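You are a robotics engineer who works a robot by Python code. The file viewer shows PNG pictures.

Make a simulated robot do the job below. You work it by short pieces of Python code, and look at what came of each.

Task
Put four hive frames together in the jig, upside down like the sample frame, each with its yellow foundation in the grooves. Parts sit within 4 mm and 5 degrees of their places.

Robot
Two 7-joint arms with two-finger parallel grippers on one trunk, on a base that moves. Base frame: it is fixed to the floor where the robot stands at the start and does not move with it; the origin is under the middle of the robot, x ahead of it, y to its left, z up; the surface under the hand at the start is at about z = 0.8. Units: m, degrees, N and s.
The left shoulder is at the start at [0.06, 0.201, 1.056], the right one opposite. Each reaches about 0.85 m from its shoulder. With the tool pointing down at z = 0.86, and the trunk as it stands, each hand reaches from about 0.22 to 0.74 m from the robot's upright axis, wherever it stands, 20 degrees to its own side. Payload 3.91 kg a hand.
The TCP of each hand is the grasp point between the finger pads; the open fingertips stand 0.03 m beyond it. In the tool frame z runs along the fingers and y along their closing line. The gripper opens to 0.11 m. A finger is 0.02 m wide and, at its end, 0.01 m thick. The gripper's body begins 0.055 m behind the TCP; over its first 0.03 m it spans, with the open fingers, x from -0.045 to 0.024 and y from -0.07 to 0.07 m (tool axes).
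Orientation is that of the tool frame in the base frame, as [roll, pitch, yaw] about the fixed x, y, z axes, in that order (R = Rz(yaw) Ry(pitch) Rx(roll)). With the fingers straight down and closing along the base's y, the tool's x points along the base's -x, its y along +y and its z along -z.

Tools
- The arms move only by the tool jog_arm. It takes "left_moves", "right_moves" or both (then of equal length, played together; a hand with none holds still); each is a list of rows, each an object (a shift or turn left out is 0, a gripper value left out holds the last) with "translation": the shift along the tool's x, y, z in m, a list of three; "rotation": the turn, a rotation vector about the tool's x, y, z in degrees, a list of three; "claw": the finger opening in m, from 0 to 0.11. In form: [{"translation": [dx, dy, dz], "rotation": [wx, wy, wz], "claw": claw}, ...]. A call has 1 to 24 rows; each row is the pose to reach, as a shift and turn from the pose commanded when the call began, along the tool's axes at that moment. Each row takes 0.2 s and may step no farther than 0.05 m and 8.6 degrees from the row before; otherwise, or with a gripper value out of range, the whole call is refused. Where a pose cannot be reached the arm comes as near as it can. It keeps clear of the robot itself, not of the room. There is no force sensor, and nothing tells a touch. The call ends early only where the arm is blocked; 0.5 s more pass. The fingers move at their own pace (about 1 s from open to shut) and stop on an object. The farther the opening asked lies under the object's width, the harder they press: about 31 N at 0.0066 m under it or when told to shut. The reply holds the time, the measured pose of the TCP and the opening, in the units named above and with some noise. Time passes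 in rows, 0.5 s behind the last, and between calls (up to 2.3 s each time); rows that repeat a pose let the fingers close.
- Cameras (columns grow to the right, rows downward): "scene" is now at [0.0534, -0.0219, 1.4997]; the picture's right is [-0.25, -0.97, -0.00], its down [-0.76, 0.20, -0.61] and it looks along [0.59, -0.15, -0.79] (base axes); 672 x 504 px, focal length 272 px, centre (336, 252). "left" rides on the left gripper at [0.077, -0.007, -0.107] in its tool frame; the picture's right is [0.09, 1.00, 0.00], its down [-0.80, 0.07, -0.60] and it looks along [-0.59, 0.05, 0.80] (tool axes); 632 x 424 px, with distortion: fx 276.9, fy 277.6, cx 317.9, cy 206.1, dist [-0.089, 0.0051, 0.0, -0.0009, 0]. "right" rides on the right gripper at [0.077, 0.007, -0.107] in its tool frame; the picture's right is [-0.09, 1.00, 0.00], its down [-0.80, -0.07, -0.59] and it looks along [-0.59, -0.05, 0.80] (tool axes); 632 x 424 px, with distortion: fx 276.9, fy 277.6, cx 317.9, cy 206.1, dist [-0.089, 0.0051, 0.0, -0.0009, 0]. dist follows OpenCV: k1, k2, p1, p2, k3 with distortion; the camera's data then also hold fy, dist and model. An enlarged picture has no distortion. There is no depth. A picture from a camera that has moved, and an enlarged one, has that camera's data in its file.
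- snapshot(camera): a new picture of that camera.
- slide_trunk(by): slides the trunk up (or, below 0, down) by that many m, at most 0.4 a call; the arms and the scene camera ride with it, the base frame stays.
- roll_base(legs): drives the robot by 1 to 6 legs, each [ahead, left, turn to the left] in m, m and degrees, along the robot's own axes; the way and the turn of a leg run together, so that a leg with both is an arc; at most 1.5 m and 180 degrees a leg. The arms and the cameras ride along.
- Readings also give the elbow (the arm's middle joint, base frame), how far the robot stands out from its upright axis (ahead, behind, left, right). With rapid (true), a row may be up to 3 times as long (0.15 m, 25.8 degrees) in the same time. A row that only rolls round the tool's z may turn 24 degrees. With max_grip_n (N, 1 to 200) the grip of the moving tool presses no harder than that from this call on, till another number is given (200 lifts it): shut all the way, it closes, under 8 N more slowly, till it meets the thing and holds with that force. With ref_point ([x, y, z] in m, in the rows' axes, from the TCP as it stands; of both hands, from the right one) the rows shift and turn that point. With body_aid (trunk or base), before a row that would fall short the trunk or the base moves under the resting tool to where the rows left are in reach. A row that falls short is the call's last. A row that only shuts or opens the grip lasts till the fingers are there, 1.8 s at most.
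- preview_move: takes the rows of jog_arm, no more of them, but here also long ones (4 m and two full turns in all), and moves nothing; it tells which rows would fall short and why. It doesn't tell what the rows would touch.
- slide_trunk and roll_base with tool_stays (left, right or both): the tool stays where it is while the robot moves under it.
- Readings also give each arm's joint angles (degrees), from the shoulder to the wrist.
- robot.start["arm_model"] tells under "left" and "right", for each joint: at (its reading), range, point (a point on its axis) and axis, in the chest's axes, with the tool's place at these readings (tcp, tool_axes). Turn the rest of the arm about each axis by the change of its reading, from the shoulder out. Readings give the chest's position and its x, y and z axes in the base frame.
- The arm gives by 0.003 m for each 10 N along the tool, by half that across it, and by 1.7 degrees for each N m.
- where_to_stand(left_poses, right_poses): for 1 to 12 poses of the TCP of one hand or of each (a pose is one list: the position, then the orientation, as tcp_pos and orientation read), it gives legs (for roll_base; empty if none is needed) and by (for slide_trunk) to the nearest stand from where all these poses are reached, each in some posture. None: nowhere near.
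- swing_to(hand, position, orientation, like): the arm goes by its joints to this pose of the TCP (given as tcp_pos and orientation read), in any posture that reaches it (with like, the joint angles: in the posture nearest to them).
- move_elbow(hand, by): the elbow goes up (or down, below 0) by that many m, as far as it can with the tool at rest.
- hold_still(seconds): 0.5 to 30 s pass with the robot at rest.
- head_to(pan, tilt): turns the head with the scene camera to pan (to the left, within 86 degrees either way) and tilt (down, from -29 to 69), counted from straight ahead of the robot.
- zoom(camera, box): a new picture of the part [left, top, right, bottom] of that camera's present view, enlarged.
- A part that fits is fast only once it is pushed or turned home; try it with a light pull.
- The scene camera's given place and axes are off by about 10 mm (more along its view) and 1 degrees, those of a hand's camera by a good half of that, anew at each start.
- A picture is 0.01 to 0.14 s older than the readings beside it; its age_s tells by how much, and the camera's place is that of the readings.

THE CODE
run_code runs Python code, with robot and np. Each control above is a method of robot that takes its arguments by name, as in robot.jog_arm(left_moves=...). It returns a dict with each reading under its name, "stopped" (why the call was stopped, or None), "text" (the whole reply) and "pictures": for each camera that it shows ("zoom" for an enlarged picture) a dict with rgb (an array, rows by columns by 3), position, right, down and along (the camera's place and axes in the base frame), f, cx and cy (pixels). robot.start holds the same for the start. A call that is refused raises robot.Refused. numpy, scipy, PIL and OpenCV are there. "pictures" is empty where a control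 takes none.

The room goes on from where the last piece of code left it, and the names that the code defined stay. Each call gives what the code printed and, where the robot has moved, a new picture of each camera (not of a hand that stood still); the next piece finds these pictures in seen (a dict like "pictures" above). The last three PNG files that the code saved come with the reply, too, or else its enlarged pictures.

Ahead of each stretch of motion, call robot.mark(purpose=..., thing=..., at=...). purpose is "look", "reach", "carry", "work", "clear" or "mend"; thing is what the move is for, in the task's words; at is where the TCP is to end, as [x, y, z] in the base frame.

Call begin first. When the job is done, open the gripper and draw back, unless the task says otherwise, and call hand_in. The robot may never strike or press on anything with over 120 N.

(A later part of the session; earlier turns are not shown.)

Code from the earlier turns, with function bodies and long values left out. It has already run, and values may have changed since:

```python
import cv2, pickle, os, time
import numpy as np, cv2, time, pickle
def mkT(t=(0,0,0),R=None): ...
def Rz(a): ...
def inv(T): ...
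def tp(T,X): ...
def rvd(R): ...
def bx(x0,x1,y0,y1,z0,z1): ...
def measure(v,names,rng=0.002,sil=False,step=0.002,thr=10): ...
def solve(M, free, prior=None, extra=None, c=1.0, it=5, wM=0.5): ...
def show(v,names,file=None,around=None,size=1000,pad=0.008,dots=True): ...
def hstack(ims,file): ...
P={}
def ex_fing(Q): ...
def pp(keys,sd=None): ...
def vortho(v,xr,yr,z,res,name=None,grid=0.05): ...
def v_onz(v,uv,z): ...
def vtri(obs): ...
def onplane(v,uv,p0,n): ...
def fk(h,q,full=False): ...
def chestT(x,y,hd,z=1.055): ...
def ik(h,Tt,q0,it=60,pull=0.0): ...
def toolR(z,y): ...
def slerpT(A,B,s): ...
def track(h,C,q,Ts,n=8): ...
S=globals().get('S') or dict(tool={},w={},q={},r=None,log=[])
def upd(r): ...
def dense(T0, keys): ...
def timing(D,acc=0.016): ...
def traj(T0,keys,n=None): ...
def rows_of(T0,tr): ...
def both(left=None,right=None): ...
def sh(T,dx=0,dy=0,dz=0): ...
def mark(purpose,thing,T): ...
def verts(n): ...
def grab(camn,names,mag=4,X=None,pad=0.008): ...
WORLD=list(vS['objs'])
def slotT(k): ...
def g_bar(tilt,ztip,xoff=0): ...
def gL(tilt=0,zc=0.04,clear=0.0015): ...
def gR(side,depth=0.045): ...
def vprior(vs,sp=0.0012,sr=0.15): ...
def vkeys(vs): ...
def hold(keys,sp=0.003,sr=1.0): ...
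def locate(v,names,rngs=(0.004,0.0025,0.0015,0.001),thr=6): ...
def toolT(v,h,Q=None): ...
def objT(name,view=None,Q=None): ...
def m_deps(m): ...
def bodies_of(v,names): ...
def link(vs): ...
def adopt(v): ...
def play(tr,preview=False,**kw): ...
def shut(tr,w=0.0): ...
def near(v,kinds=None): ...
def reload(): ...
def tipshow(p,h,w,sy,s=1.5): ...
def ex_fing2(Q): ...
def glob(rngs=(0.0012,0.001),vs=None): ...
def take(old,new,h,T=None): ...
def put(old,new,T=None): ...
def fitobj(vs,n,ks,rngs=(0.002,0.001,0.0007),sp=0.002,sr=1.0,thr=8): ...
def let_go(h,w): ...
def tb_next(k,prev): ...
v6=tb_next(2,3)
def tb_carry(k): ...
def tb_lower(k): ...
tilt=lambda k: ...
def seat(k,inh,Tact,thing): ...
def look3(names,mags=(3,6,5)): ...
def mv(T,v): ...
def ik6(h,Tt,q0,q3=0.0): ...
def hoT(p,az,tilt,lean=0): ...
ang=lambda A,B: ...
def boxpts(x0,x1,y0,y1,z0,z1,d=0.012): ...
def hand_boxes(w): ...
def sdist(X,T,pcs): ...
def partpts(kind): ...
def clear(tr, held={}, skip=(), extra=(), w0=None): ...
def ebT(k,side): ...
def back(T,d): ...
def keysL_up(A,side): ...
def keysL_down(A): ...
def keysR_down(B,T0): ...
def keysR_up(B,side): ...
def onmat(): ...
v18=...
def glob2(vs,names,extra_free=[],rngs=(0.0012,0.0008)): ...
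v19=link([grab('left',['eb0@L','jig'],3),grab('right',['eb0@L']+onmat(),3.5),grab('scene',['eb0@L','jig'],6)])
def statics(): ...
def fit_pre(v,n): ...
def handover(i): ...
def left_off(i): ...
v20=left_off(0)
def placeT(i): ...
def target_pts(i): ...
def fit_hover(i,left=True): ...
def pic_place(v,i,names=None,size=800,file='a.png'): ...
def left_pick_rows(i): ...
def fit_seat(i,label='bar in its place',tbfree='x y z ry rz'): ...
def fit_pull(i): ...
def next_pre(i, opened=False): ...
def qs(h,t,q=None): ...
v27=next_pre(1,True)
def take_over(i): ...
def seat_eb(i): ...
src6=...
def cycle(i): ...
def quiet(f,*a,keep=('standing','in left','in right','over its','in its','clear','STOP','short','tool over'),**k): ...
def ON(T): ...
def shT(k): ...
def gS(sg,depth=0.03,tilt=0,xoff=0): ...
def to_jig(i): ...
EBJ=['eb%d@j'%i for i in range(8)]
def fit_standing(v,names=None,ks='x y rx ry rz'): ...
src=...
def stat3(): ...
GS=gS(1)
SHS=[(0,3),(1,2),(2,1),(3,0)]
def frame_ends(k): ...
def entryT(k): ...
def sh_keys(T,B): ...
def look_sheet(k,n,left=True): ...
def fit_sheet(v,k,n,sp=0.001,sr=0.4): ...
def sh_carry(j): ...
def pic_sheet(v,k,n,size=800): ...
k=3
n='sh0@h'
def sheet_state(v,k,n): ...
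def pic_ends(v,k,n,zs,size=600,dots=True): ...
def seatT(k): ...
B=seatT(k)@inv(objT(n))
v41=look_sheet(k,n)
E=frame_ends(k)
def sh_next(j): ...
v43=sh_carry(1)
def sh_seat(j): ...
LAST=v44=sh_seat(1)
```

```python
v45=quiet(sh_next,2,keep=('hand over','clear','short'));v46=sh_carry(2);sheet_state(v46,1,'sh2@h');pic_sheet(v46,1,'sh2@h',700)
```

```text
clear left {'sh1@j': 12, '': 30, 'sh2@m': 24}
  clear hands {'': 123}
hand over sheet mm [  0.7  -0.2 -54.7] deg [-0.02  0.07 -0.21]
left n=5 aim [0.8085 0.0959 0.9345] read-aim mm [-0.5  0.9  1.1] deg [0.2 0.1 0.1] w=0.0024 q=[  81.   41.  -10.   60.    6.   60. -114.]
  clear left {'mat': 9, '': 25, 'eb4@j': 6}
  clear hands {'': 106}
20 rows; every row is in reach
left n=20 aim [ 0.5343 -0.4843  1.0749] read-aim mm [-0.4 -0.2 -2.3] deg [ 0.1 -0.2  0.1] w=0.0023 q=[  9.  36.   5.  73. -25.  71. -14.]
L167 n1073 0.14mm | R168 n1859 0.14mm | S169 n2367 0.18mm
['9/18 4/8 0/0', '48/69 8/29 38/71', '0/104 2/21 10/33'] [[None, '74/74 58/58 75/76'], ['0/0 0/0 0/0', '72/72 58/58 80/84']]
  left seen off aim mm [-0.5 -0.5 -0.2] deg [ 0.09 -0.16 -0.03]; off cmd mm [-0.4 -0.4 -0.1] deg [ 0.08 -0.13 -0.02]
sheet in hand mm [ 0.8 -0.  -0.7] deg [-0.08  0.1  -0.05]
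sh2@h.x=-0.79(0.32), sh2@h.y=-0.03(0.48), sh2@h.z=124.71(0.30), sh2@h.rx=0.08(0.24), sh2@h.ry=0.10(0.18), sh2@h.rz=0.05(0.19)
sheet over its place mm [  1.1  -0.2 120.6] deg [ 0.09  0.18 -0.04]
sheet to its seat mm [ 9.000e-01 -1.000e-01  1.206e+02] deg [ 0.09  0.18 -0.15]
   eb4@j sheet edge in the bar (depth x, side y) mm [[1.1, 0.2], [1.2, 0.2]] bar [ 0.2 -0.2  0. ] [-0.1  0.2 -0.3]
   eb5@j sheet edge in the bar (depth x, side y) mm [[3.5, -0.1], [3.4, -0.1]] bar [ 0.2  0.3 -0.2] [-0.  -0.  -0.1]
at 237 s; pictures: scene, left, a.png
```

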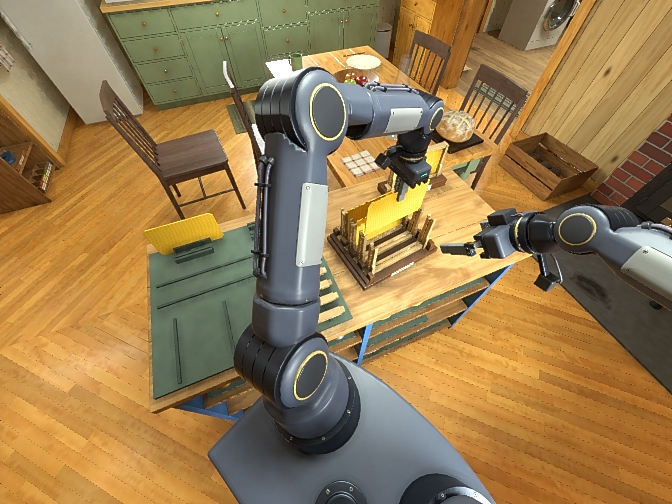

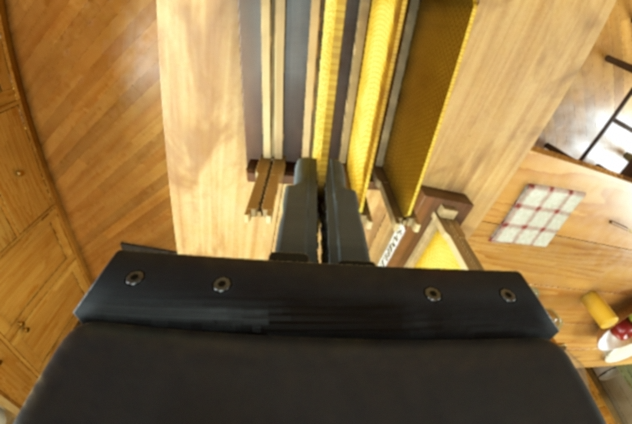

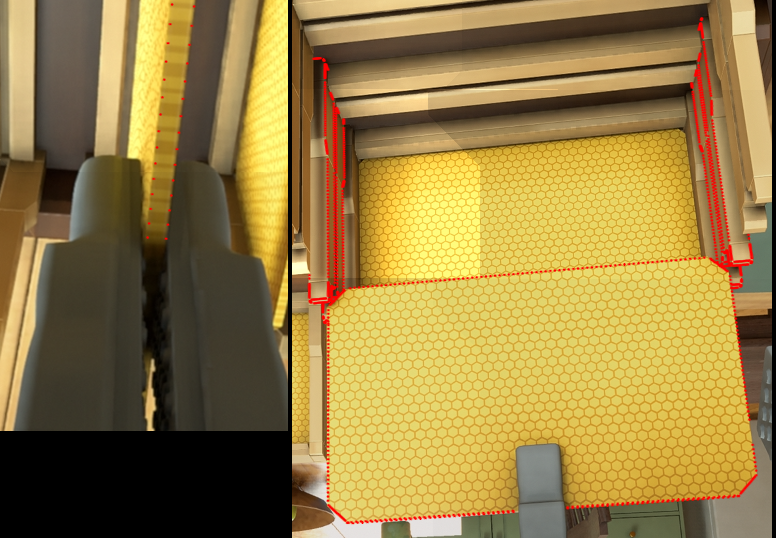

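```python
LAST=v47=sh_seat(2);os.rename('a.png','b.png')
v48=quiet(sh_next,3,keep=('hand over','clear','short'));v49=sh_carry(3);sheet_state(v49,0,'sh3@h');pic_sheet(v49,0,'sh3@h',700)
```

```text
left n=10 aim [ 0.534  -0.4833  0.953 ] read-aim mm [-0.4  0.2  0.6] deg [0.1 0.2 0. ] w=0.0023 q=[ 13.  45.   3.  79. -27.  55. -12.]
L170 n489 0.11mm | R171 n1570 0.14mm | S172 n1931 0.19mm
['10/20 4/8 0/0', '9/39 0/16 8/34', '0/32 2/8 2/4'] [[None, '42/42 29/29 79/80'], ['0/0 0/0 0/0', '39/39 29/29 81/82']]
sheet to its seat mm [ 1.2  0.2 -0.8] deg [-0.07 -0.   -0.06]
   eb4@j sheet edge in the bar (depth x, side y) mm [[1.4, -0.1], [1.4, -0.6]] bar [ 0.  -0.1  0. ] [-0.2  0.  -0.3]
   eb5@j sheet edge in the bar (depth x, side y) mm [[3.6, 0.0], [3.7, 0.0]] bar [ 0.2  0.3 -0.2] [-0.1 -0.  -0.1]
tool over aim [ 0.2 -0.9 -0.1]
  clear left {'sh2@j': 13, '': 31, 'sh3@m': 24}
  clear hands {'': 89}
hand over sheet mm [  1.    0.9 -55.4] deg [ 0.13  0.03 -0.09]
left n=5 aim [0.8552 0.0921 0.9345] read-aim mm [ 0.5  0.4 -0. ] deg [-0.1 -0.2  0.1] w=0.0023 q=[  84.   49.    1.   42.   -3.   68. -108.]
  clear left {'mat': 9, '': 25, 'eb7@j': 7, 'eb6@j': 7}
  clear hands {'': 70}
21 rows; every row is in reach
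left n=21 aim [ 0.4819 -0.4872  1.0749] read-aim mm [-0.4  0.4 -2.4] deg [ 0.1 -0.2  0.1] w=0.0022 q=[ 11.  35.  17.  80. -32.  71.  -3.]
L175 n723 0.17mm | R176 n1269 0.13mm | S177 n2015 0.18mm
['9/18 4/8 0/0', '31/53 8/29 35/71', '0/104 2/21 6/28'] [[None, '94/94 73/73 89/90'], ['0/0 0/0 0/0', '96/97 73/73 94/94']]
  left seen off aim mm [-0.9 -0.6 -0.2] deg [-0.01 -0.07 -0.07]; off cmd mm [-0.7 -0.5 -0.1] deg [-0.01 -0.06 -0.06]
sheet in hand mm [-0.2 -0.  -0.5] deg [-0.06  0.23 -0.05]
sh3@h.x=0.20(0.37), sh3@h.y=-0.00(0.47), sh3@h.z=124.52(0.37), sh3@h.rx=0.06(0.23), sh3@h.ry=0.23(0.19), sh3@h.rz=0.05(0.19)
sheet over its place mm [  0.4  -0.9 120.9] deg [ 0.01  0.22 -0.08]
sheet to its seat mm [  0.5  -0.9 120.9] deg [ 0.01  0.22 -0.21]
   eb6@j sheet edge in the bar (depth x, side y) mm [[2.0, 1.0], [2.0, 1.0]] bar [-0.1  0.2 -0.2] [-0.   0.1 -0.5]
   eb7@j sheet edge in the bar (depth x, side y) mm [[2.8, -0.7], [2.8, -0.7]] bar [ 0.2 -0.   0. ] [-0.1  0.   0.1]
at 251 s; pictures: scene, left, b.png, a.png
```

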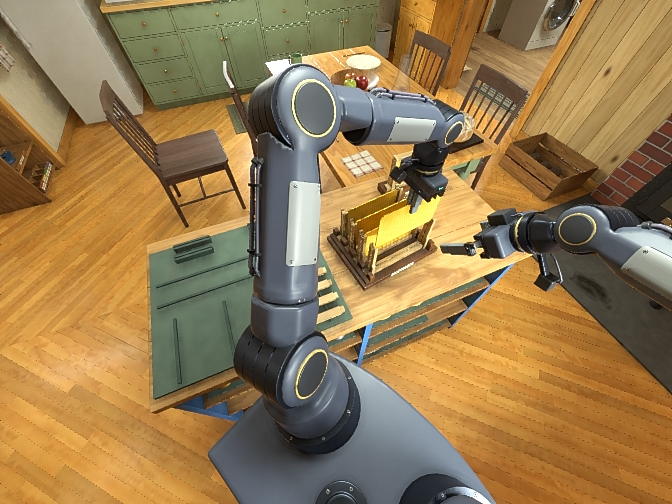

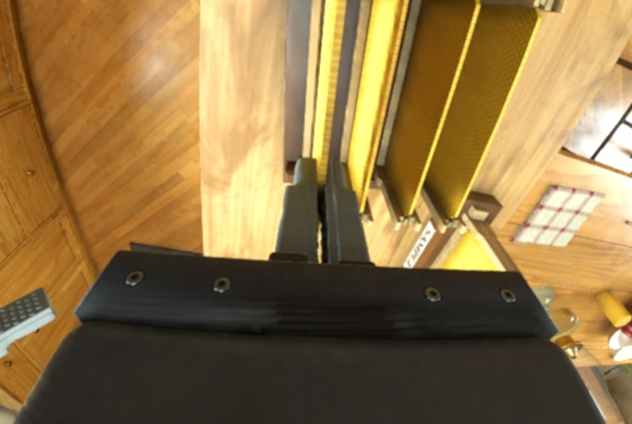

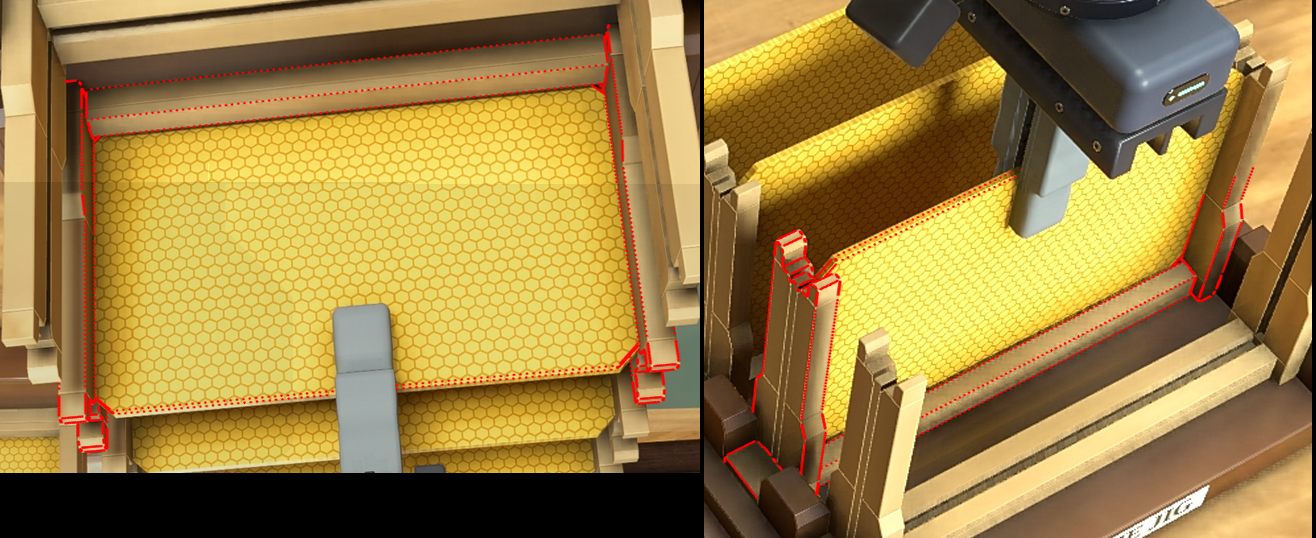

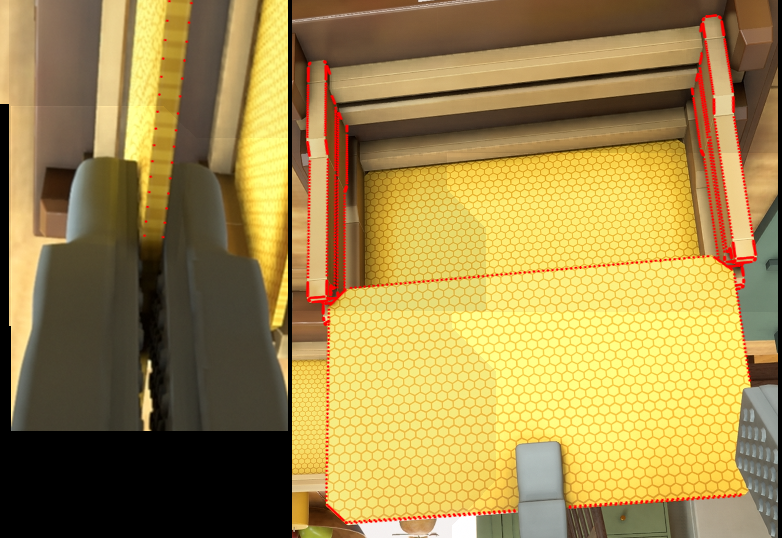

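```python
LAST=v50=sh_seat(3)
```

```text
left n=10 aim [ 0.4819 -0.4869  0.9529] read-aim mm [1.6 1.9 1.6] deg [ 0.2 -0.   0.1] w=0.0022 q=[ 15.  45.  14.  85. -37.  55.   1.]
L178 n213 0.06mm | R179 n1077 0.13mm | S180 n1542 0.19mm
['9/18 4/8 0/0', '9/37 0/16 9/38', '10/42 15/21 17/20'] [[None, '60/61 44/44 92/95'], ['0/0 0/0 0/0', '64/64 44/44 94/94']]
sheet to its seat mm [-0.5  0.7 -0. ] deg [-0.06  0.03  0.01]
   eb6@j sheet edge in the bar (depth x, side y) mm [[3.1, -0.7], [2.9, -0.6]] bar [ 0.   0.1 -0.2] [ 0.1  0.1 -0.5]
   eb7@j sheet edge in the bar (depth x, side y) mm [[1.9, 0.6], [2.0, 0.6]] bar [0.2 0.  0. ] [-0.1 -0.   0.1]
tool over aim [0.7 0.5 1.1]
at 253 s; pictures: scene, left, a.png
```

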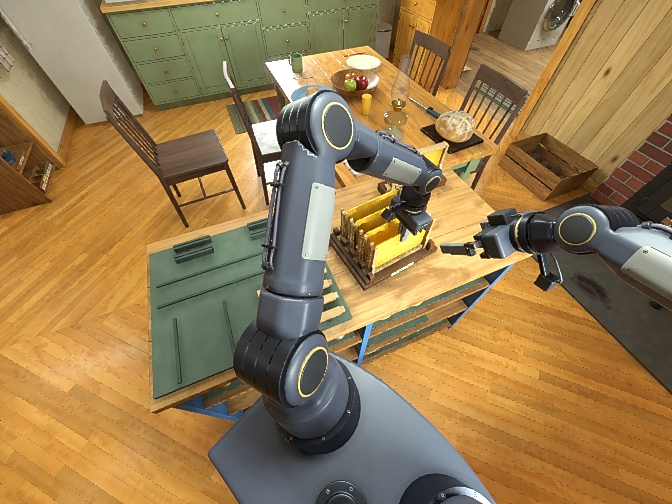

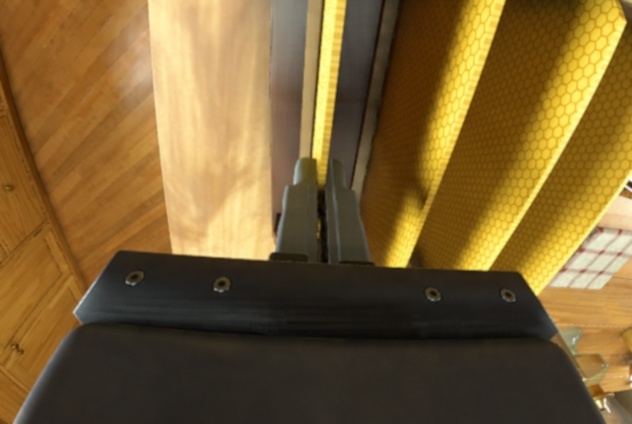

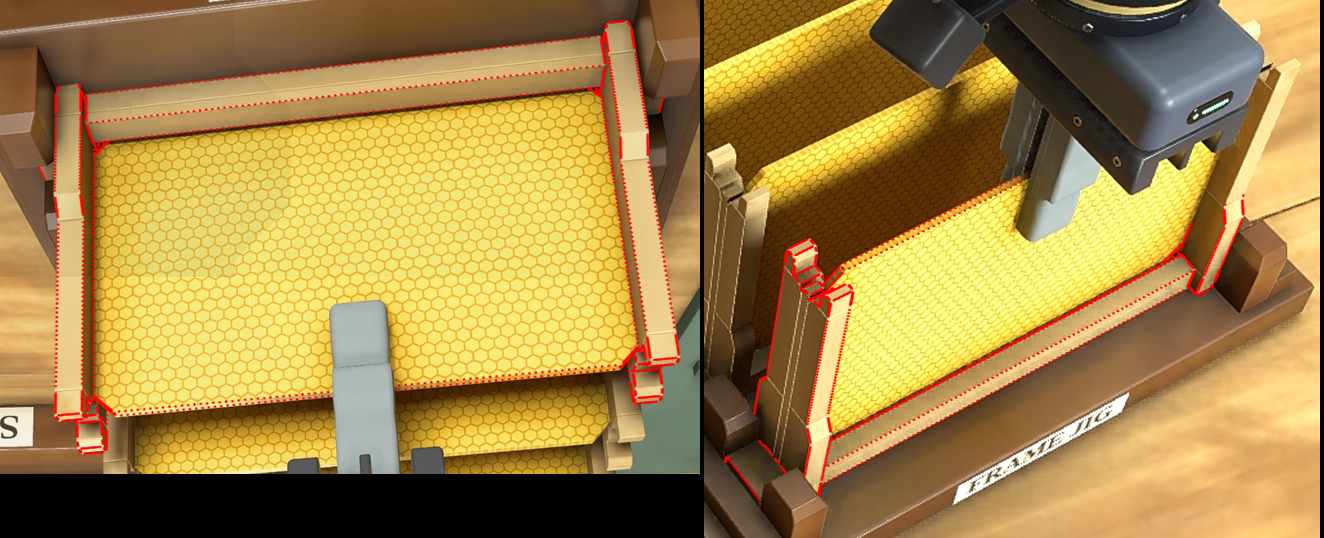

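```python
vb=link([grab('right',['bb1@m','bb2@m','bb3@m'],6)])[0];locate(vb,onmat())
def endpts(n,s): return tp(objT(n),bx(s*0.09,s*0.112,-0.012,0.012,-0.012,0))
ims=[show(vb,[],around=endpts('bb2@m',1),size=500,pad=0.004,dots=False),show(vb,[],around=endpts('bb2@m',-1),size=500,pad=0.004,dots=False),show(v6[0],[],around=endpts('bb2@m',-1),size=500,pad=0.004,dots=False)]
hstack(ims,'a.png')
ims=[show(v18[0],[],around=endpts('bb3@m',1),size=500,pad=0.004,dots=False),show(v19[0],[],around=endpts('bb3@m',1),size=500,pad=0.004,dots=False),show(v19[1],[],around=endpts('bb2@m',1),size=500,pad=0.004,dots=False),show(v27[1],[],around=endpts('bb1@m',1),size=500,pad=0.004,dots=False)]
hstack(ims,'b.png')
```

```text
at 253 s; pictures: a.png, b.png
```

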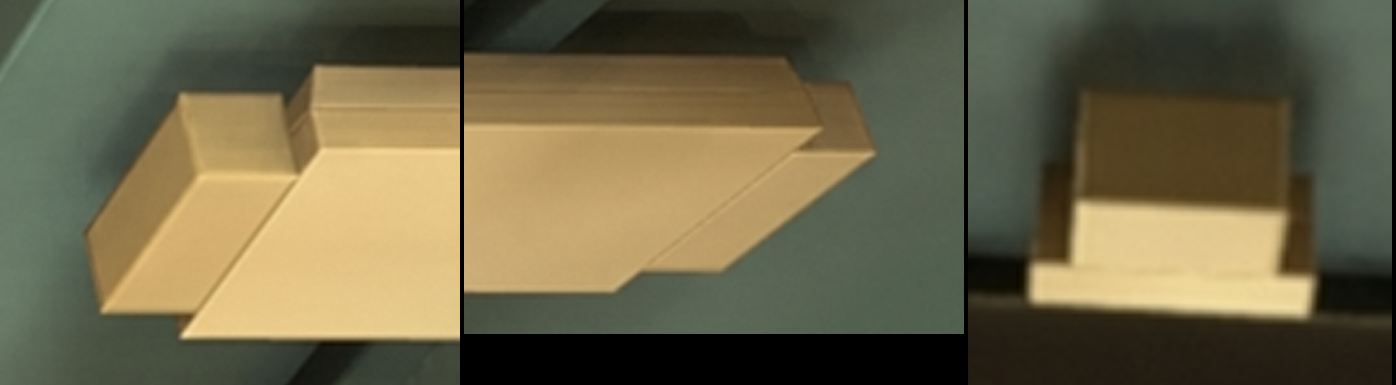

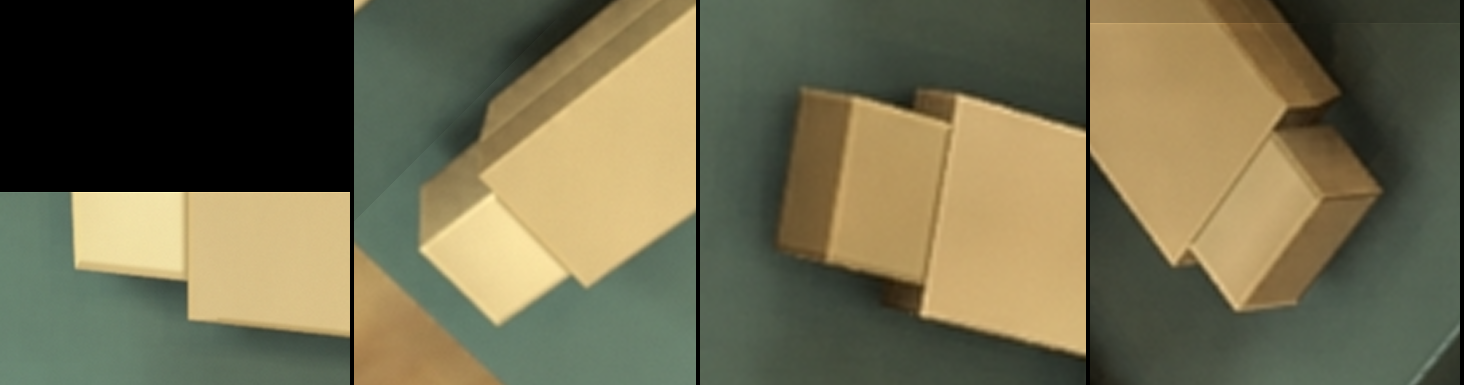

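```python
src=src.replace("return [bx(-Li/2,Li/2,-W/2,W/2,-H,0)]+","c=P['bb.c'];return [loft((-Li/2+c,Li/2-c,-W/2,W/2,-H),(-Li/2,Li/2,-W/2,W/2,-H/2),(-Li/2,Li/2,-W/2,W/2,0))]+");P['bb.c']=0.0015;reload();exec(src6)
BBM=['bb%d@m'%k for k in range(4)];vs=[vb,v18[0],v19[1],v27[1],v6[0],v20[1]]
keys=vkeys(vs)+['bb.c','bb.H','bb.th','bb.Li','bb.L'];pr={**vprior(vs),**hold(keys[-5:],0.001)}
for rng in(0.001,0.0007):
    M=sum([measure(w,BBM+['jig'],rng,step=0.001,thr=6) for w in vs],[]);sd=solve(M,keys,pr,c=0.5,it=3,wM=0.4)
pp(keys[-5:],sd)
def bbT(k): return objT('tb%d@j'%k)@mkT([0,0,P['eb.L']-P['eb.f2']+P['bb.th']])
def gB(tilt): return g_bar(tilt,-0.0135 if tilt else -0.012)
T=S['tool']['left']
for k,tl in((3,0),(2,0),(2,-10),(1,0),(1,-15),(0,-15),(0,-25)):
    A=objT('bb%d@m'%k)@gB(tl);B=bbT(k)@gB(tl);Ts=[sh(T,dz=0.07),sh(A,dz=0.17),sh(A,dz=0.03),A,sh(A,dz=0.17),sh(B,dz=0.04),B]
    print(k,tl,end=' ');play({'left':[(a,None) for a in Ts]},True);o=track('left',S['C'],S['q']['left'],Ts);print('    ',o[3][0].round(0),o[6][0].round(0))
```

```text
bb.c=1.55(0.20), bb.H=9.89(0.08), bb.th=9.55(0.11), bb.Li=199.49(0.17), bb.L=220.49(0.12)
3 0 7 rows; every row is in reach
     [ 49.  33.  -6. 121. -41.  13. -39.] [ 26.  50.  16.  60. -34.  68. -22.]
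2 0 7 rows; every row is in reach
     [ 37.  33. -17. 130. -54.   4. -22.] [ 25.  47.  19.  70. -38.  65. -13.]
2 -10 7 rows; every row is in reach
     [ 38.  35.  -8. 127. -69.  20.  -1.] [ 20.  53.  15.  59. -37.  78. -15.]
1 0 7 rows; every row is in reach
     [ 10.  44. -46. 138. -65. -17.  -1.] [ 23.  45.  22.  78. -41.  63.  -4.]
1 -15 7 rows; every row is in reach
     [ 32.  38.  -6. 133. -81.  26.  19.] [ 14.  54.  14.  61. -37.  82.  -8.]
0 -15 7 rows; every row is in reach
     [ 28.  41.  -4. 140. -95.  27.  41.] [ 11.  53.  15.  68. -36.  79.  -1.]
0 -25 7 rows; every row is in reach
     [ 23.  45.  -2. 134. -75.  36.  29.] [  8.  60.  13.  56. -36.  93.  -4.]
at 253 s; pictures: scene
```

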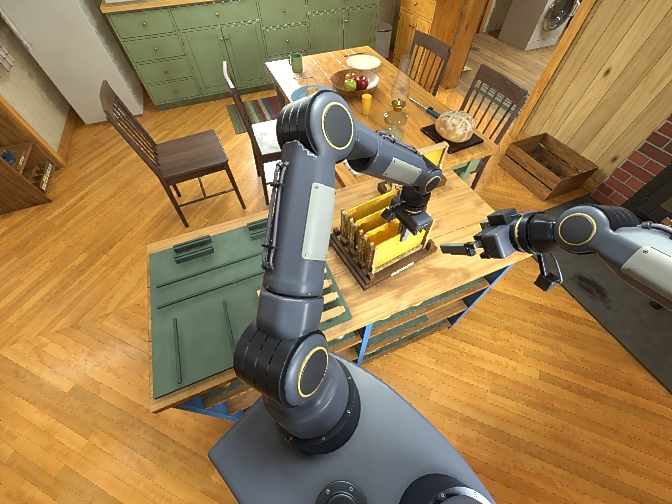

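```python
TILT={3:-10,2:-15,1:-20,0:-25}
def bb_reach(k,w_open):
    T=S['tool']['left'];A=objT('bb%d@m'%k)@gB(TILT[k]);up=sh(T,dz=0.062 if k==3 else 0.045);M_=stT(up,A,0.7);M_[2,3]=up[2,3]-0.01
    tr={'left':let_go('left',w_open)+traj(T,[dict(T=up,rin=0.018,rout=0.03,v=0.03),dict(T=M_,r=0.08),dict(T=sh(A,dz=0.075),rin=0.04,rout=0.015),dict(T=sh(A,dz=0.035),v=0.022)])}
    clear(tr,dmin=5);r=play(tr,True);assert 'every row is in reach' in r['text'];print(qs('left',tr['left'])[::4])
    mark('reach','bottom bar %d'%(4-k),A);play(tr)
    n='bb%d@m'%k
    v=link([grab('left',onmat()+['jig'],3),grab('right',onmat()+EBJ+['jig'],5),grab('scene',EBJ+['jig'],6)])
    st_=[a for a in stat3() if a[:2]!='sh']
    for w in v:locate(w,st_)
    joint(v,st_,{n:('x y rz',0.0003,0.15)});adopt(v[0]);print([cover(w,n) for w in v]);rel(objT(n)@gB(TILT[k]),S['tool']['left'],'hand over bar')
    return v
put('sh3@h','sh3@j',objT('sh3@h',LAST[0]))
v51=bb_reach(3,0.036)
fit_standing(v51[1:])
hstack([show(v51[0],onmat(),size=700),show(v51[2],EBJ,size=900)],'a.png')
```

```text
clear left {'sh2@j': 15, 'sh3@j': 15, '': 25, 'eb7@j': 18, 'bb2@m': 21}
  clear hands {'': 52}
14 rows; every row is in reach
[[ 15  45  14  85 -37  55   1   0]
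 [ 18  33  16  93 -35  60  -4   0]
 [ 36  17  11 115 -36  50 -23   0]
 [ 46  27   1 120 -51  31 -25   0]]
left n=14 aim [ 0.5588 -0.1591  0.8801] read-aim mm [ 0.5  1.9 -1.3] deg [-0.  -0.1  0.3] w=0.0362 q=[ 45.  29.  -1. 120. -52.  30. -23.]
L182 n255 0.03mm | R183 n1609 0.10mm | S184 n1921 0.18mm
  left seen off aim mm [ 0.2  0.6 -0.8] deg [ 0.06 -0.02  0.23]; off cmd mm [ 0.2  0.5 -0.7] deg [ 0.06 -0.    0.22]
['19/19 28/28 14/14', '61/61 38/39 84/85', '0/0 0/0 8/22']
hand over bar mm [  6.6   0.2 -33.6] deg [ 0.03  0.06 -0.24]
R183 n1609 0.09mm | S184 n1927 0.16mm
eb0@j (3, 1) [ 0.1  0.7 -0. ] [ 0.1  0.  -0.2] ['0/0 0/0 57/66', '0/0 9/14 92/110']
eb1@j (3, -1) [ 0.5  0.2 -0.1] [ 0.2 -0.  -0. ] ['0/0 0/0 65/65', '41/45 45/45 106/106']
eb2@j (2, 1) [0.  0.1 0.1] [-0.   0.1 -0.2] ['0/0 0/0 69/69', '0/0 16/20 95/110']
eb3@j (2, -1) [ 0.1  0.2 -0.1] [-0.3  0.1  0.4] ['0/0 0/0 66/69', '40/42 45/45 105/106']
eb4@j (1, 1) [ 0.1 -0.1  0. ] [-0.2  0.  -0.4] ['0/0 0/0 71/72', '0/1 28/30 110/112']
eb5@j (1, -1) [ 0.2  0.3 -0.2] [0.  0.  0.1] ['0/0 0/0 69/74', '38/45 45/45 99/107']
eb6@j (0, 1) [ 0.2  0.2 -0.2] [ 0.1  0.  -0.6] ['60/60 44/44 92/95', '61/64 37/44 101/115']
eb7@j (0, -1) [ 0.1 -0.   0. ] [ 0.   0.  -0.1] ['64/64 44/44 95/95', '46/46 36/45 101/114']
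at 257 s; pictures: scene, left, a.png
```

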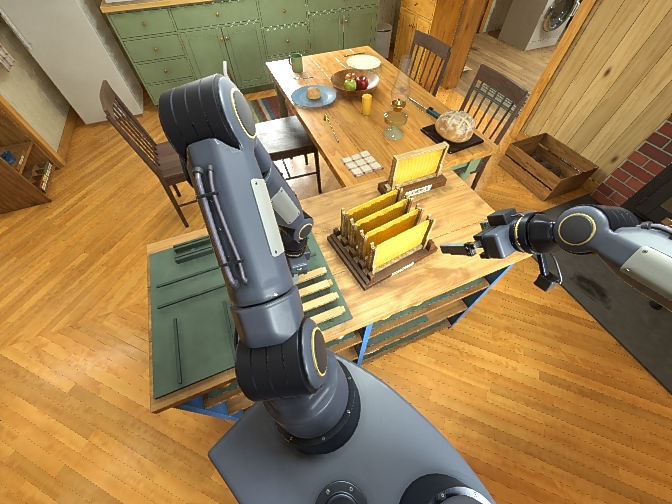

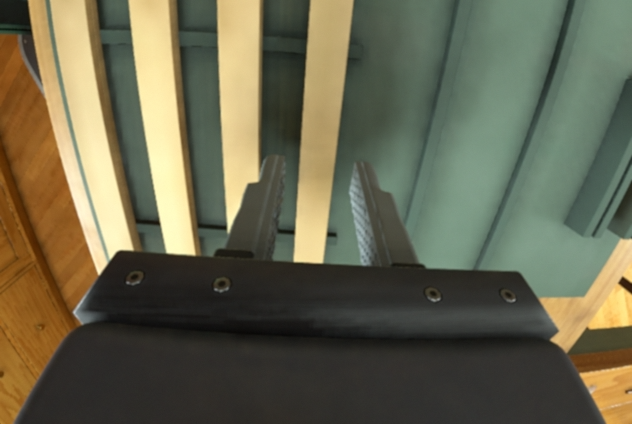

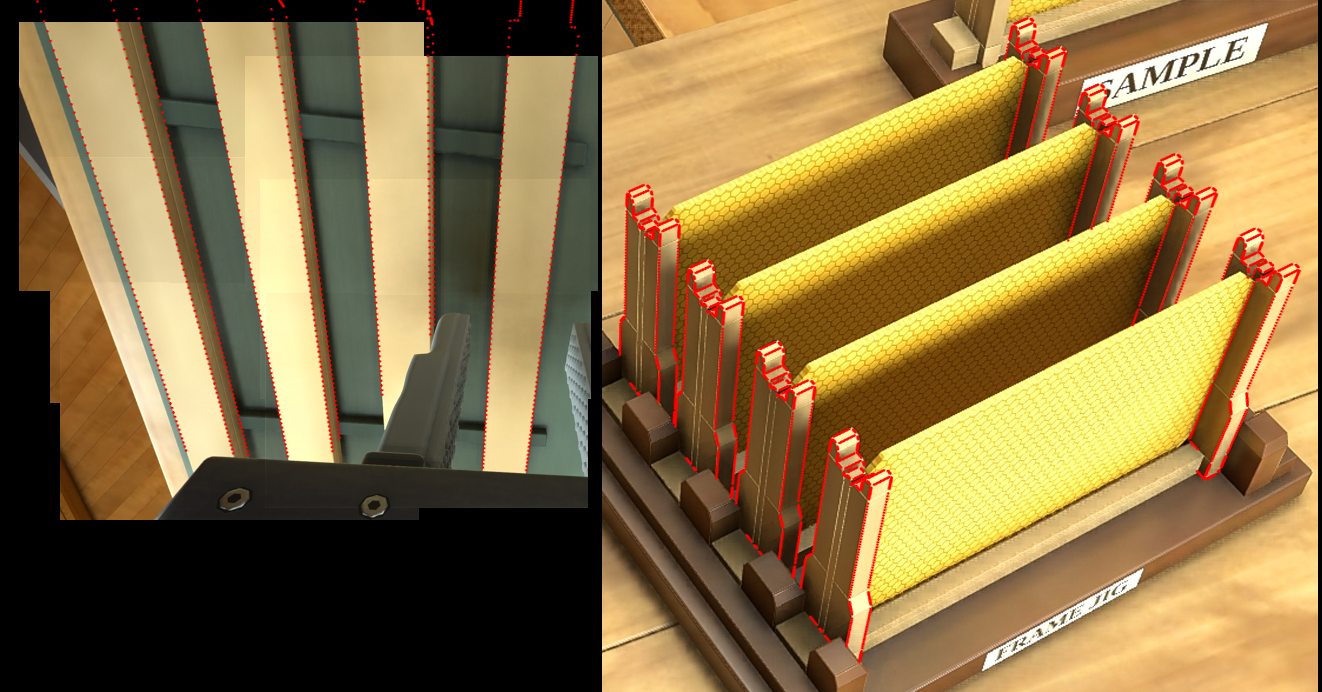

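```python
def notchT(k):
    Tt=objT('tb%d@j'%k);a,b=[tp(objT(n),[0,0,0.137])[0] for n in frame_ends(k)];L=tp(inv(Tt),[a,b]);c=L.mean(0)
    return Tt@mkT([c[0],c[1],P['eb.L']-P['eb.f2']+P['bb.th']],Rz(np.degrees(np.arctan2(L[0,1]-L[1,1],L[0,0]-L[1,0]))))
def look_bb(k,n):
    E=frame_ends(k);top=np.vstack([tp(objT(e),bx(-0.005,0.005,-0.014,0.014,0.09,0.141)) for e in EBJ])
    return link([grab('left',[n]+EBJ+['jig'],3),grab('right',[n]+EBJ+['jig'],5),grab('scene',[n]+EBJ+['jig'],6)])
def fit_bb(v,k,n,sp=0.001,sr=0.4):
    E=frame_ends(k);st_=[a for a in stat3() if a not in E and a[:2]!='sh']
    for w in v:locate(w,st_+E)
    fr={n:('x y z rx ry rz',sp,sr)};fr.update({e:('x y rx ry',0.0002,0.5) for e in E})
    sd=joint(v,st_,fr,rngs=(0.0025,0.0015,0.001,0.0008));print([cover(w,n) for w in v],[[cover(w,e) for w in v[1:]] for e in E])
    for e,s in zip(E,(1,-1)):print('  tenon over',e,(tp(inv(objT(e))@objT(n,v[0]),[s*0.105,0,-P['bb.th']])[0]*1000-[0,0,(P['eb.L']-P['eb.f2'])*1000]).round(1),'bar lean',rvd((inv(ebT(k,s))@objT(e))[:3,:3]).round(1))
    return sd
def pic_bb(v,k,n,size=500):
    E=frame_ends(k);hstack([show(w,[n]+E,around=tp(objT('tb%d@j'%k),bx(s*0.08,s*0.115,-0.016,0.016,0.115,0.16)),size=size,pad=0.002) for w in v[1:] for s in(1,-1)],'a.png')
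def bb_carry(k):
    G=gB(TILT[k]);A=objT('bb%d@m'%k)@G;n='bb%d@h'%k
    mark('reach','bottom bar %d'%(4-k),A)
    play({'left':shut(traj(S['tool']['left'],[dict(T=sh(A,dz=0.02),r=0.005,v=0.015),dict(T=A,v=0.012)]))})
    assert 0.019<S['w']['left']<0.024
    take('bb%d@m'%k,n,'left',inv(G));B=notchT(k)@G;T=S['tool']['left'];up=sh(B,dz=0.05);M_=stT(T,up,0.15);M_[2,3]=up[2,3]+0.002
    tr=both(left=[dict(T=sh(T,dz=0.05),r=0.025,v=0.03),dict(T=M_,r=0.06),dict(T=up,rin=0.04,rout=0.012),dict(T=sh(B,dz=0.015),v=0.016)]);clear(tr,{'left':('bb',inv(G))},dmin=3);r=play(tr,True);assert 'every row is in reach' in r['text']
    mark('carry','bottom bar %d'%(4-k),B);play(tr)
    v=look_bb(k,n);sd=fit_bb(v,k,n);adopt(v[0]);rel(inv(G),objT(n),'bar in hand');rel(notchT(k),objT(n,v[0]),'bar over its place');pic_bb(v,k,n);return v
v52=bb_carry(3)
```

```text
left n=5 aim [ 0.5587 -0.1591  0.8451] read-aim mm [ 1.4  1.4 -0. ] deg [ 0.  -0.  -0.2] w=0.0210 q=[ 44.  35.  -4. 119. -57.  25. -18.]
  clear left {'mat': 13, 'bb2@m': 20, '': 29, 'eb0@j': 4}
  clear hands {'': 130}
14 rows; every row is in reach
left n=14 aim [ 0.6377 -0.4849  0.9933] read-aim mm [-0.4  1.  -1.7] deg [ 0.4 -0.   0.3] w=0.0210 q=[ 21.  56.  11.  47. -34.  84. -23.]
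L185 n445 0.26mm | R186 n1171 0.11mm | S187 n1946 0.17mm
['16/16 14/14 2/2', '66/66 28/28 65/66', '85/86 19/19 14/14'] [['0/0 0/0 46/50', '0/0 12/14 58/64'], ['0/0 0/0 47/50', '43/45 45/45 90/91']]
  tenon over eb0@j [ 0.1 -0.4 13.4] bar lean [ 0.1  0.  -0.2]
  tenon over eb1@j [ 0.  -0.6 14.5] bar lean [ 0.1 -0.  -0. ]
  left seen off aim mm [ 0.1 -0.1 -0.6] deg [0.14 0.05 0.17]; off cmd mm [ 0.  -0.1 -0.5] deg [0.12 0.04 0.16]
bar in hand mm [ 0.  -0.  -0.5] deg [-0.07  0.15  0.12]
bar over its place mm [ 0.  -0.1 13.9] deg [-0.11  0.29  0.29]
at 263 s; pictures: scene, left, a.png
```

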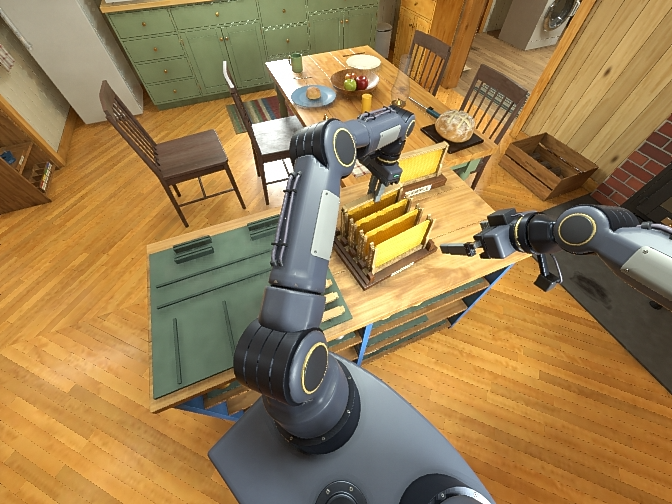

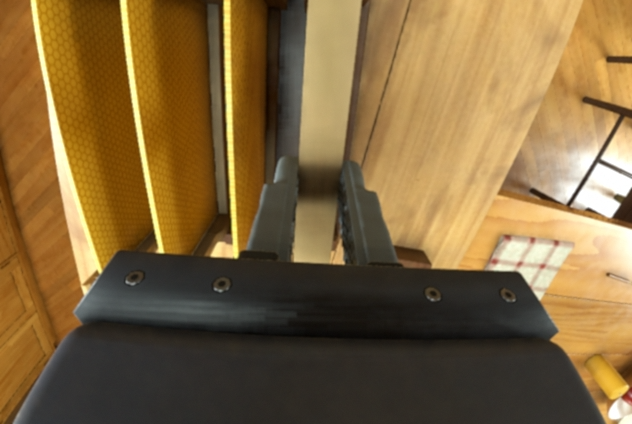

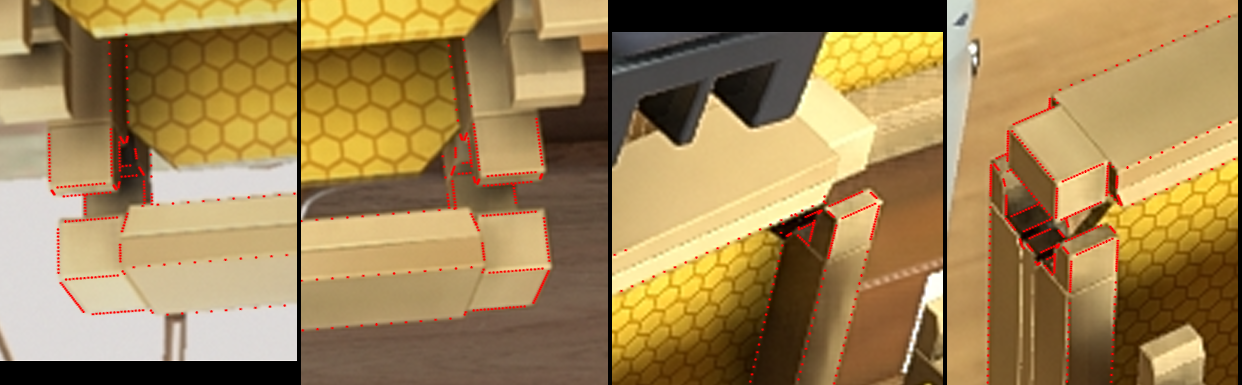

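```python
def bb_seat(k):
    n='bb%d@h'%k;B=notchT(k)@inv(objT(n))
    mark('carry','bottom bar %d'%(4-k),B)
    play(both(left=[dict(T=sh(B,dz=0.0115),r=0.001,v=0.003),dict(T=sh(B,dz=-0.002),v=0.005)]),tol=12)
    v=look_bb(k,n);v[0]['T']=slerpT(v[0]['T'],v[0]['Tread'],0.5);fit_bb(v,k,n,0.002,0.6);D=rel(bbT(k),objT(n,v[0]),'bar in its place');print('tool over aim',((toolT(v[0],'left')[:3,3]-S['tool']['left'][:3,3])*1000).round(1),((S['read']['left'][:3,3]-S['tool']['left'][:3,3])*1000).round(1));pic_bb(v,k,n)
    return v
LAST=v53=bb_seat(3)
```

```text
left n=4 aim [ 0.6378 -0.4849  0.9768] read-aim mm [0.1 0.4 1.7] deg [ 0.1 -0.1 -0. ] w=0.0210 q=[ 21.  57.  11.  48. -34.  82. -23.]
L188 n336 0.12mm | R189 n1160 0.12mm | S190 n1881 0.18mm
['16/16 14/14 2/2', '57/57 28/28 57/57', '66/68 19/19 12/12'] [['0/0 0/0 41/42', '0/0 11/14 29/31'], ['0/0 0/0 43/45', '40/45 45/45 80/80']]
  tenon over eb0@j [ 0.2 -0.3  0.3] bar lean [ 0.1 -0.2 -0.2]
  tenon over eb1@j [0.4 0.1 0.6] bar lean [ 0. -0. -0.]
bar in its place mm [0.5 0.  0.4] deg [-0.16  0.06 -0.08]
tool over aim [ 0.3 -0.4  2.5] [0.1 0.4 1.7]
at 264 s; pictures: scene, left, a.png
```

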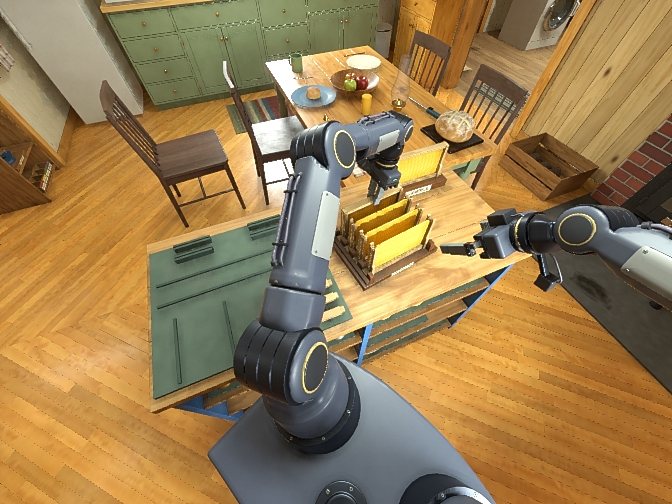

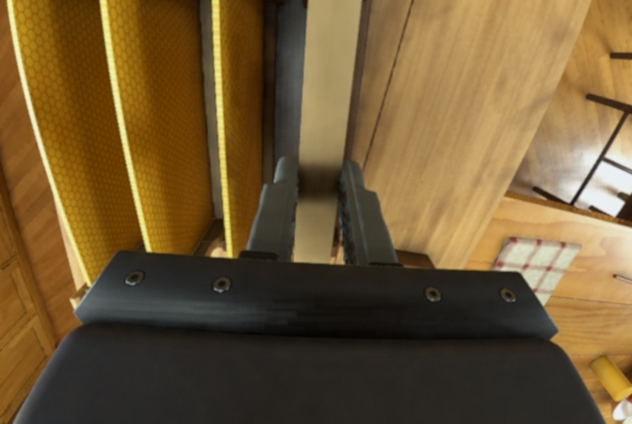

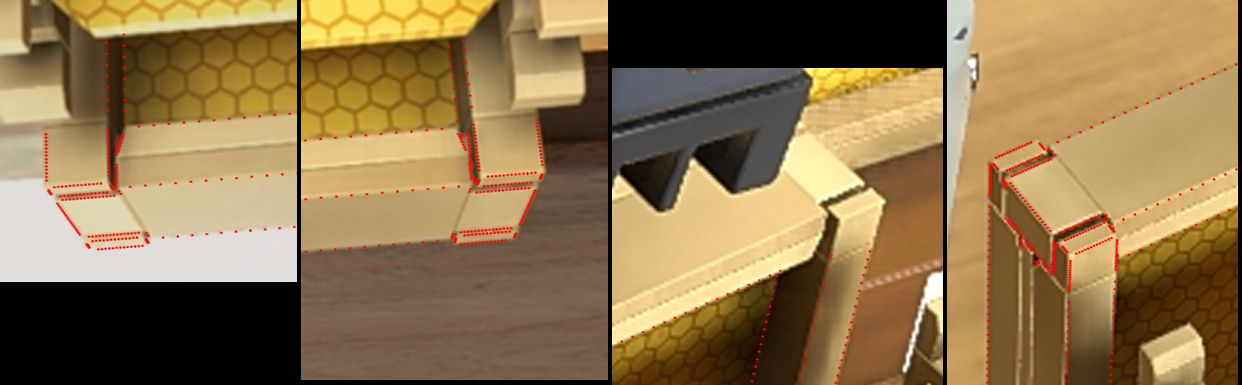

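```python
def bb_next(k):
    put('bb%d@h'%(k+1),'bb%d@j'%(k+1),objT('bb%d@h'%(k+1),LAST[0]))
    v=quiet(bb_reach,k,0.036,keep=('hand over','clear','short','left n','['));return bb_carry(k)
v54=bb_next(2)
```

```text
clear left {'bb3@j': 6, '': 26, 'eb3@j': 24, 'bb1@m': 21}
  clear hands {'': 108}
[[ 21  57  11  48 -34  81 -23   0]
 [ 24  40  12  72 -34  76 -21   0]
 [ 34  19   9 112 -39  56 -22   0]
 [ 38  28  -2 127 -59  33  -8   0]]
left n=14 aim [ 0.5106 -0.1575  0.8804] read-aim mm [ 0.4  0.8 -0.6] deg [-0.1 -0.1  0.3] w=0.0360 q=[ 38.  30.  -2. 127. -62.  32.  -6.]
  left seen off aim mm [ 0.6  0.2 -1.3] deg [-0.01 -0.06  0.21]; off cmd mm [ 0.5  0.2 -1.1] deg [-0.01 -0.04  0.21]
['20/21 28/28 10/12', '59/60 38/38 84/85', '0/0 0/0 29/29']
hand over bar mm [  9.    0.6 -32.5] deg [-0.   -0.01 -0.25]
left n=5 aim [ 0.5105 -0.1575  0.8454] read-aim mm [-0.1  1.3  2.4] deg [ 0.1  0.1 -0.2] w=0.0211 q=[ 37.  36.  -5. 126. -69.  28.   1.]
  clear left {'mat': 13, 'bb1@m': 21, '': 26, 'eb2@j': 4}
  clear hands {'': 97}
14 rows; every row is in reach
left n=14 aim [ 0.5863 -0.4894  0.9935] read-aim mm [ 0.   1.7 -0. ] deg [ 0.1 -0.3 -0. ] w=0.0211 q=[ 16.  55.  12.  53. -36.  86. -17.]
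L194 n657 0.11mm | R195 n1146 0.12mm | S196 n1730 0.18mm
['16/17 14/14 2/2', '66/66 27/27 66/66', '83/86 16/16 10/10'] [['0/0 0/0 50/53', '0/0 10/21 38/41'], ['0/0 0/0 51/52', '37/42 43/45 92/92']]
  tenon over eb2@j [-0.  -0.2 13.7] bar lean [ 0.   0.1 -0.2]
  tenon over eb3@j [ 0.5 -0.  14.4] bar lean [-0.3  0.   0.4]
  left seen off aim mm [ 0.2  0.1 -0.3] deg [ 0.1  -0.21 -0.11]; off cmd mm [ 0.2  0.1 -0.2] deg [ 0.09 -0.2  -0.1 ]
bar in hand mm [ 0.4 -0.1 -0.6] deg [-0.12  0.06  0.14]
bar over its place mm [ 0.3  0.1 14.1] deg [0.1  0.14 0.04]
at 273 s; pictures: scene, left, a.png
```

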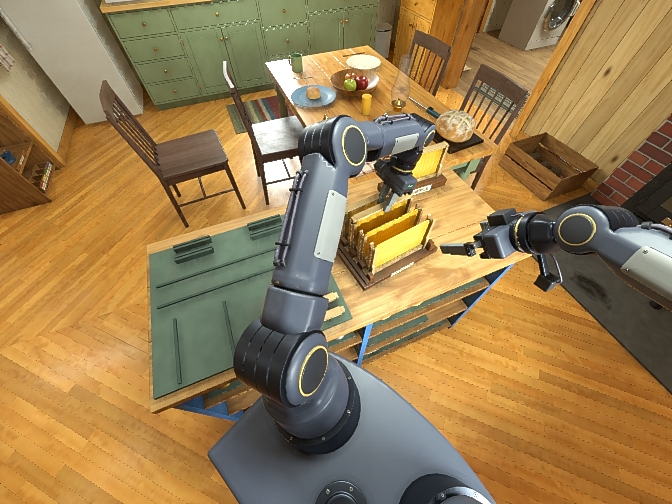

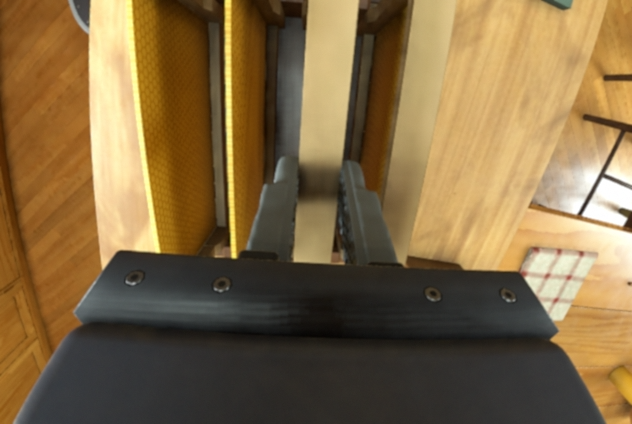

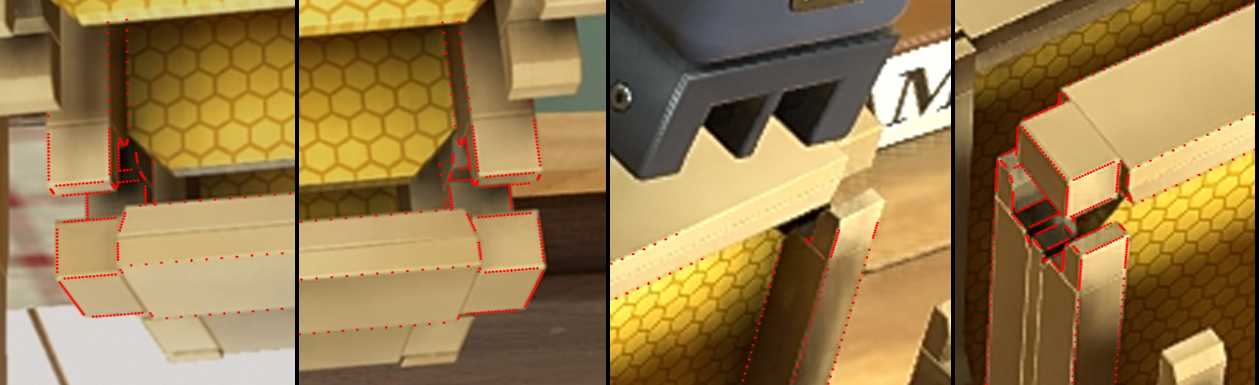

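```python
def bb_ok(k):
    D=inv(bbT(k))@objT('bb%d@h'%k,LAST[0]);assert np.abs(D[:3,3]).max()<0.0013 and np.abs(rvd(D[:3,:3])).max()<0.6
    assert (S['read']['left'][2,3]-S['tool']['left'][2,3])<0.0055
LAST=v55=bb_seat(2);os.rename('a.png','b.png');bb_ok(2)
v56=bb_next(1)
```

```text
left n=4 aim [ 0.5865 -0.489   0.9772] read-aim mm [-0.  -0.4  2.5] deg [ 0.1 -0.2  0.2] w=0.0211 q=[ 16.  56.  11.  53. -36.  84. -16.]
L197 n527 0.11mm | R198 n1220 0.13mm | S199 n1686 0.18mm
['17/17 14/14 2/2', '57/57 27/27 57/57', '68/69 16/16 10/10'] [['0/0 0/0 41/42', '0/0 14/20 19/22'], ['0/0 0/0 45/46', '38/42 40/45 80/81']]
  tenon over eb2@j [-0.3 -0.1  0.2] bar lean [-0.   0.1 -0.2]
  tenon over eb3@j [ 0.7 -0.5  0.5] bar lean [-0.3  0.   0.4]
bar in its place mm [0.5 0.3 0.4] deg [-0.01  0.02 -0.19]
tool over aim [-0.3 -0.4  2.4] [-0.  -0.4  2.5]
  clear left {'bb2@j': 6, '': 26, 'eb7@j': 24, 'bb0@m': 21}
  clear hands {'': 76}
[[ 17  57  11  53 -36  84 -17   0]
 [ 19  40  12  77 -35  79 -14   0]
 [ 27  20  10 117 -40  60 -12   0]
 [ 30  30  -1 133 -64  37   6   0]]
left n=14 aim [ 0.4624 -0.1558  0.8805] read-aim mm [-0.8  0.7 -0.7] deg [-0.1 -0.1  0.2] w=0.0361 q=[ 30.  32.  -1. 133. -67.  36.  10.]
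  left seen off aim mm [-1.6  0.2 -0.3] deg [-0.01  0.06  0.09]; off cmd mm [-1.5  0.2 -0.3] deg [-0.01  0.05  0.09]
['22/23 28/28 10/10', '44/44 37/37 85/86', '0/0 0/0 0/0']
hand over bar mm [ 12.   -1.7 -32.6] deg [ 0.09 -0.01 -0.09]
left n=5 aim [ 0.4624 -0.1558  0.8455] read-aim mm [ 0.9 -0.3  2.1] deg [ 0.  -0.1  0.1] w=0.0211 q=[ 31.  40.  -3. 131. -75.  33.  17.]
  clear left {'mat': 13, 'bb0@m': 21, '': 26, 'eb4@j': 4}
  clear hands {'': 67}
14 rows; every row is in reach
left n=14 aim [ 0.5346 -0.4948  0.9936] read-aim mm [ 0.8  0.3 -0.8] deg [ 0.2 -0.3 -0.1] w=0.0211 q=[ 12.  56.  12.  56. -36.  90. -10.]
L203 n668 0.14mm | R204 n1227 0.11mm | S205 n1476 0.17mm
['18/18 15/15 2/2', '66/66 27/27 66/66', '84/86 20/20 11/11'] [['0/0 0/0 50/52', '1/1 24/30 29/30'], ['0/0 0/0 53/56', '40/45 43/45 94/94']]
  tenon over eb4@j [-0.5  0.5 13.6] bar lean [-0.2 -0.  -0.4]
  tenon over eb5@j [ 1.1  0.7 13.9] bar lean [-0.  -0.   0.1]
  left seen off aim mm [ 0.2 -1.3 -0.3] deg [ 0.06 -0.14 -0.24]; off cmd mm [ 0.2 -1.2 -0.2] deg [ 0.06 -0.13 -0.23]
bar in hand mm [-0.4  0.  -1. ] deg [-0.12 -0.04 -0.08]
bar over its place mm [ 0.8  0.1 13.7] deg [ 0.02  0.01 -0.33]
at 283 s; pictures: scene, left, b.png, a.png
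```

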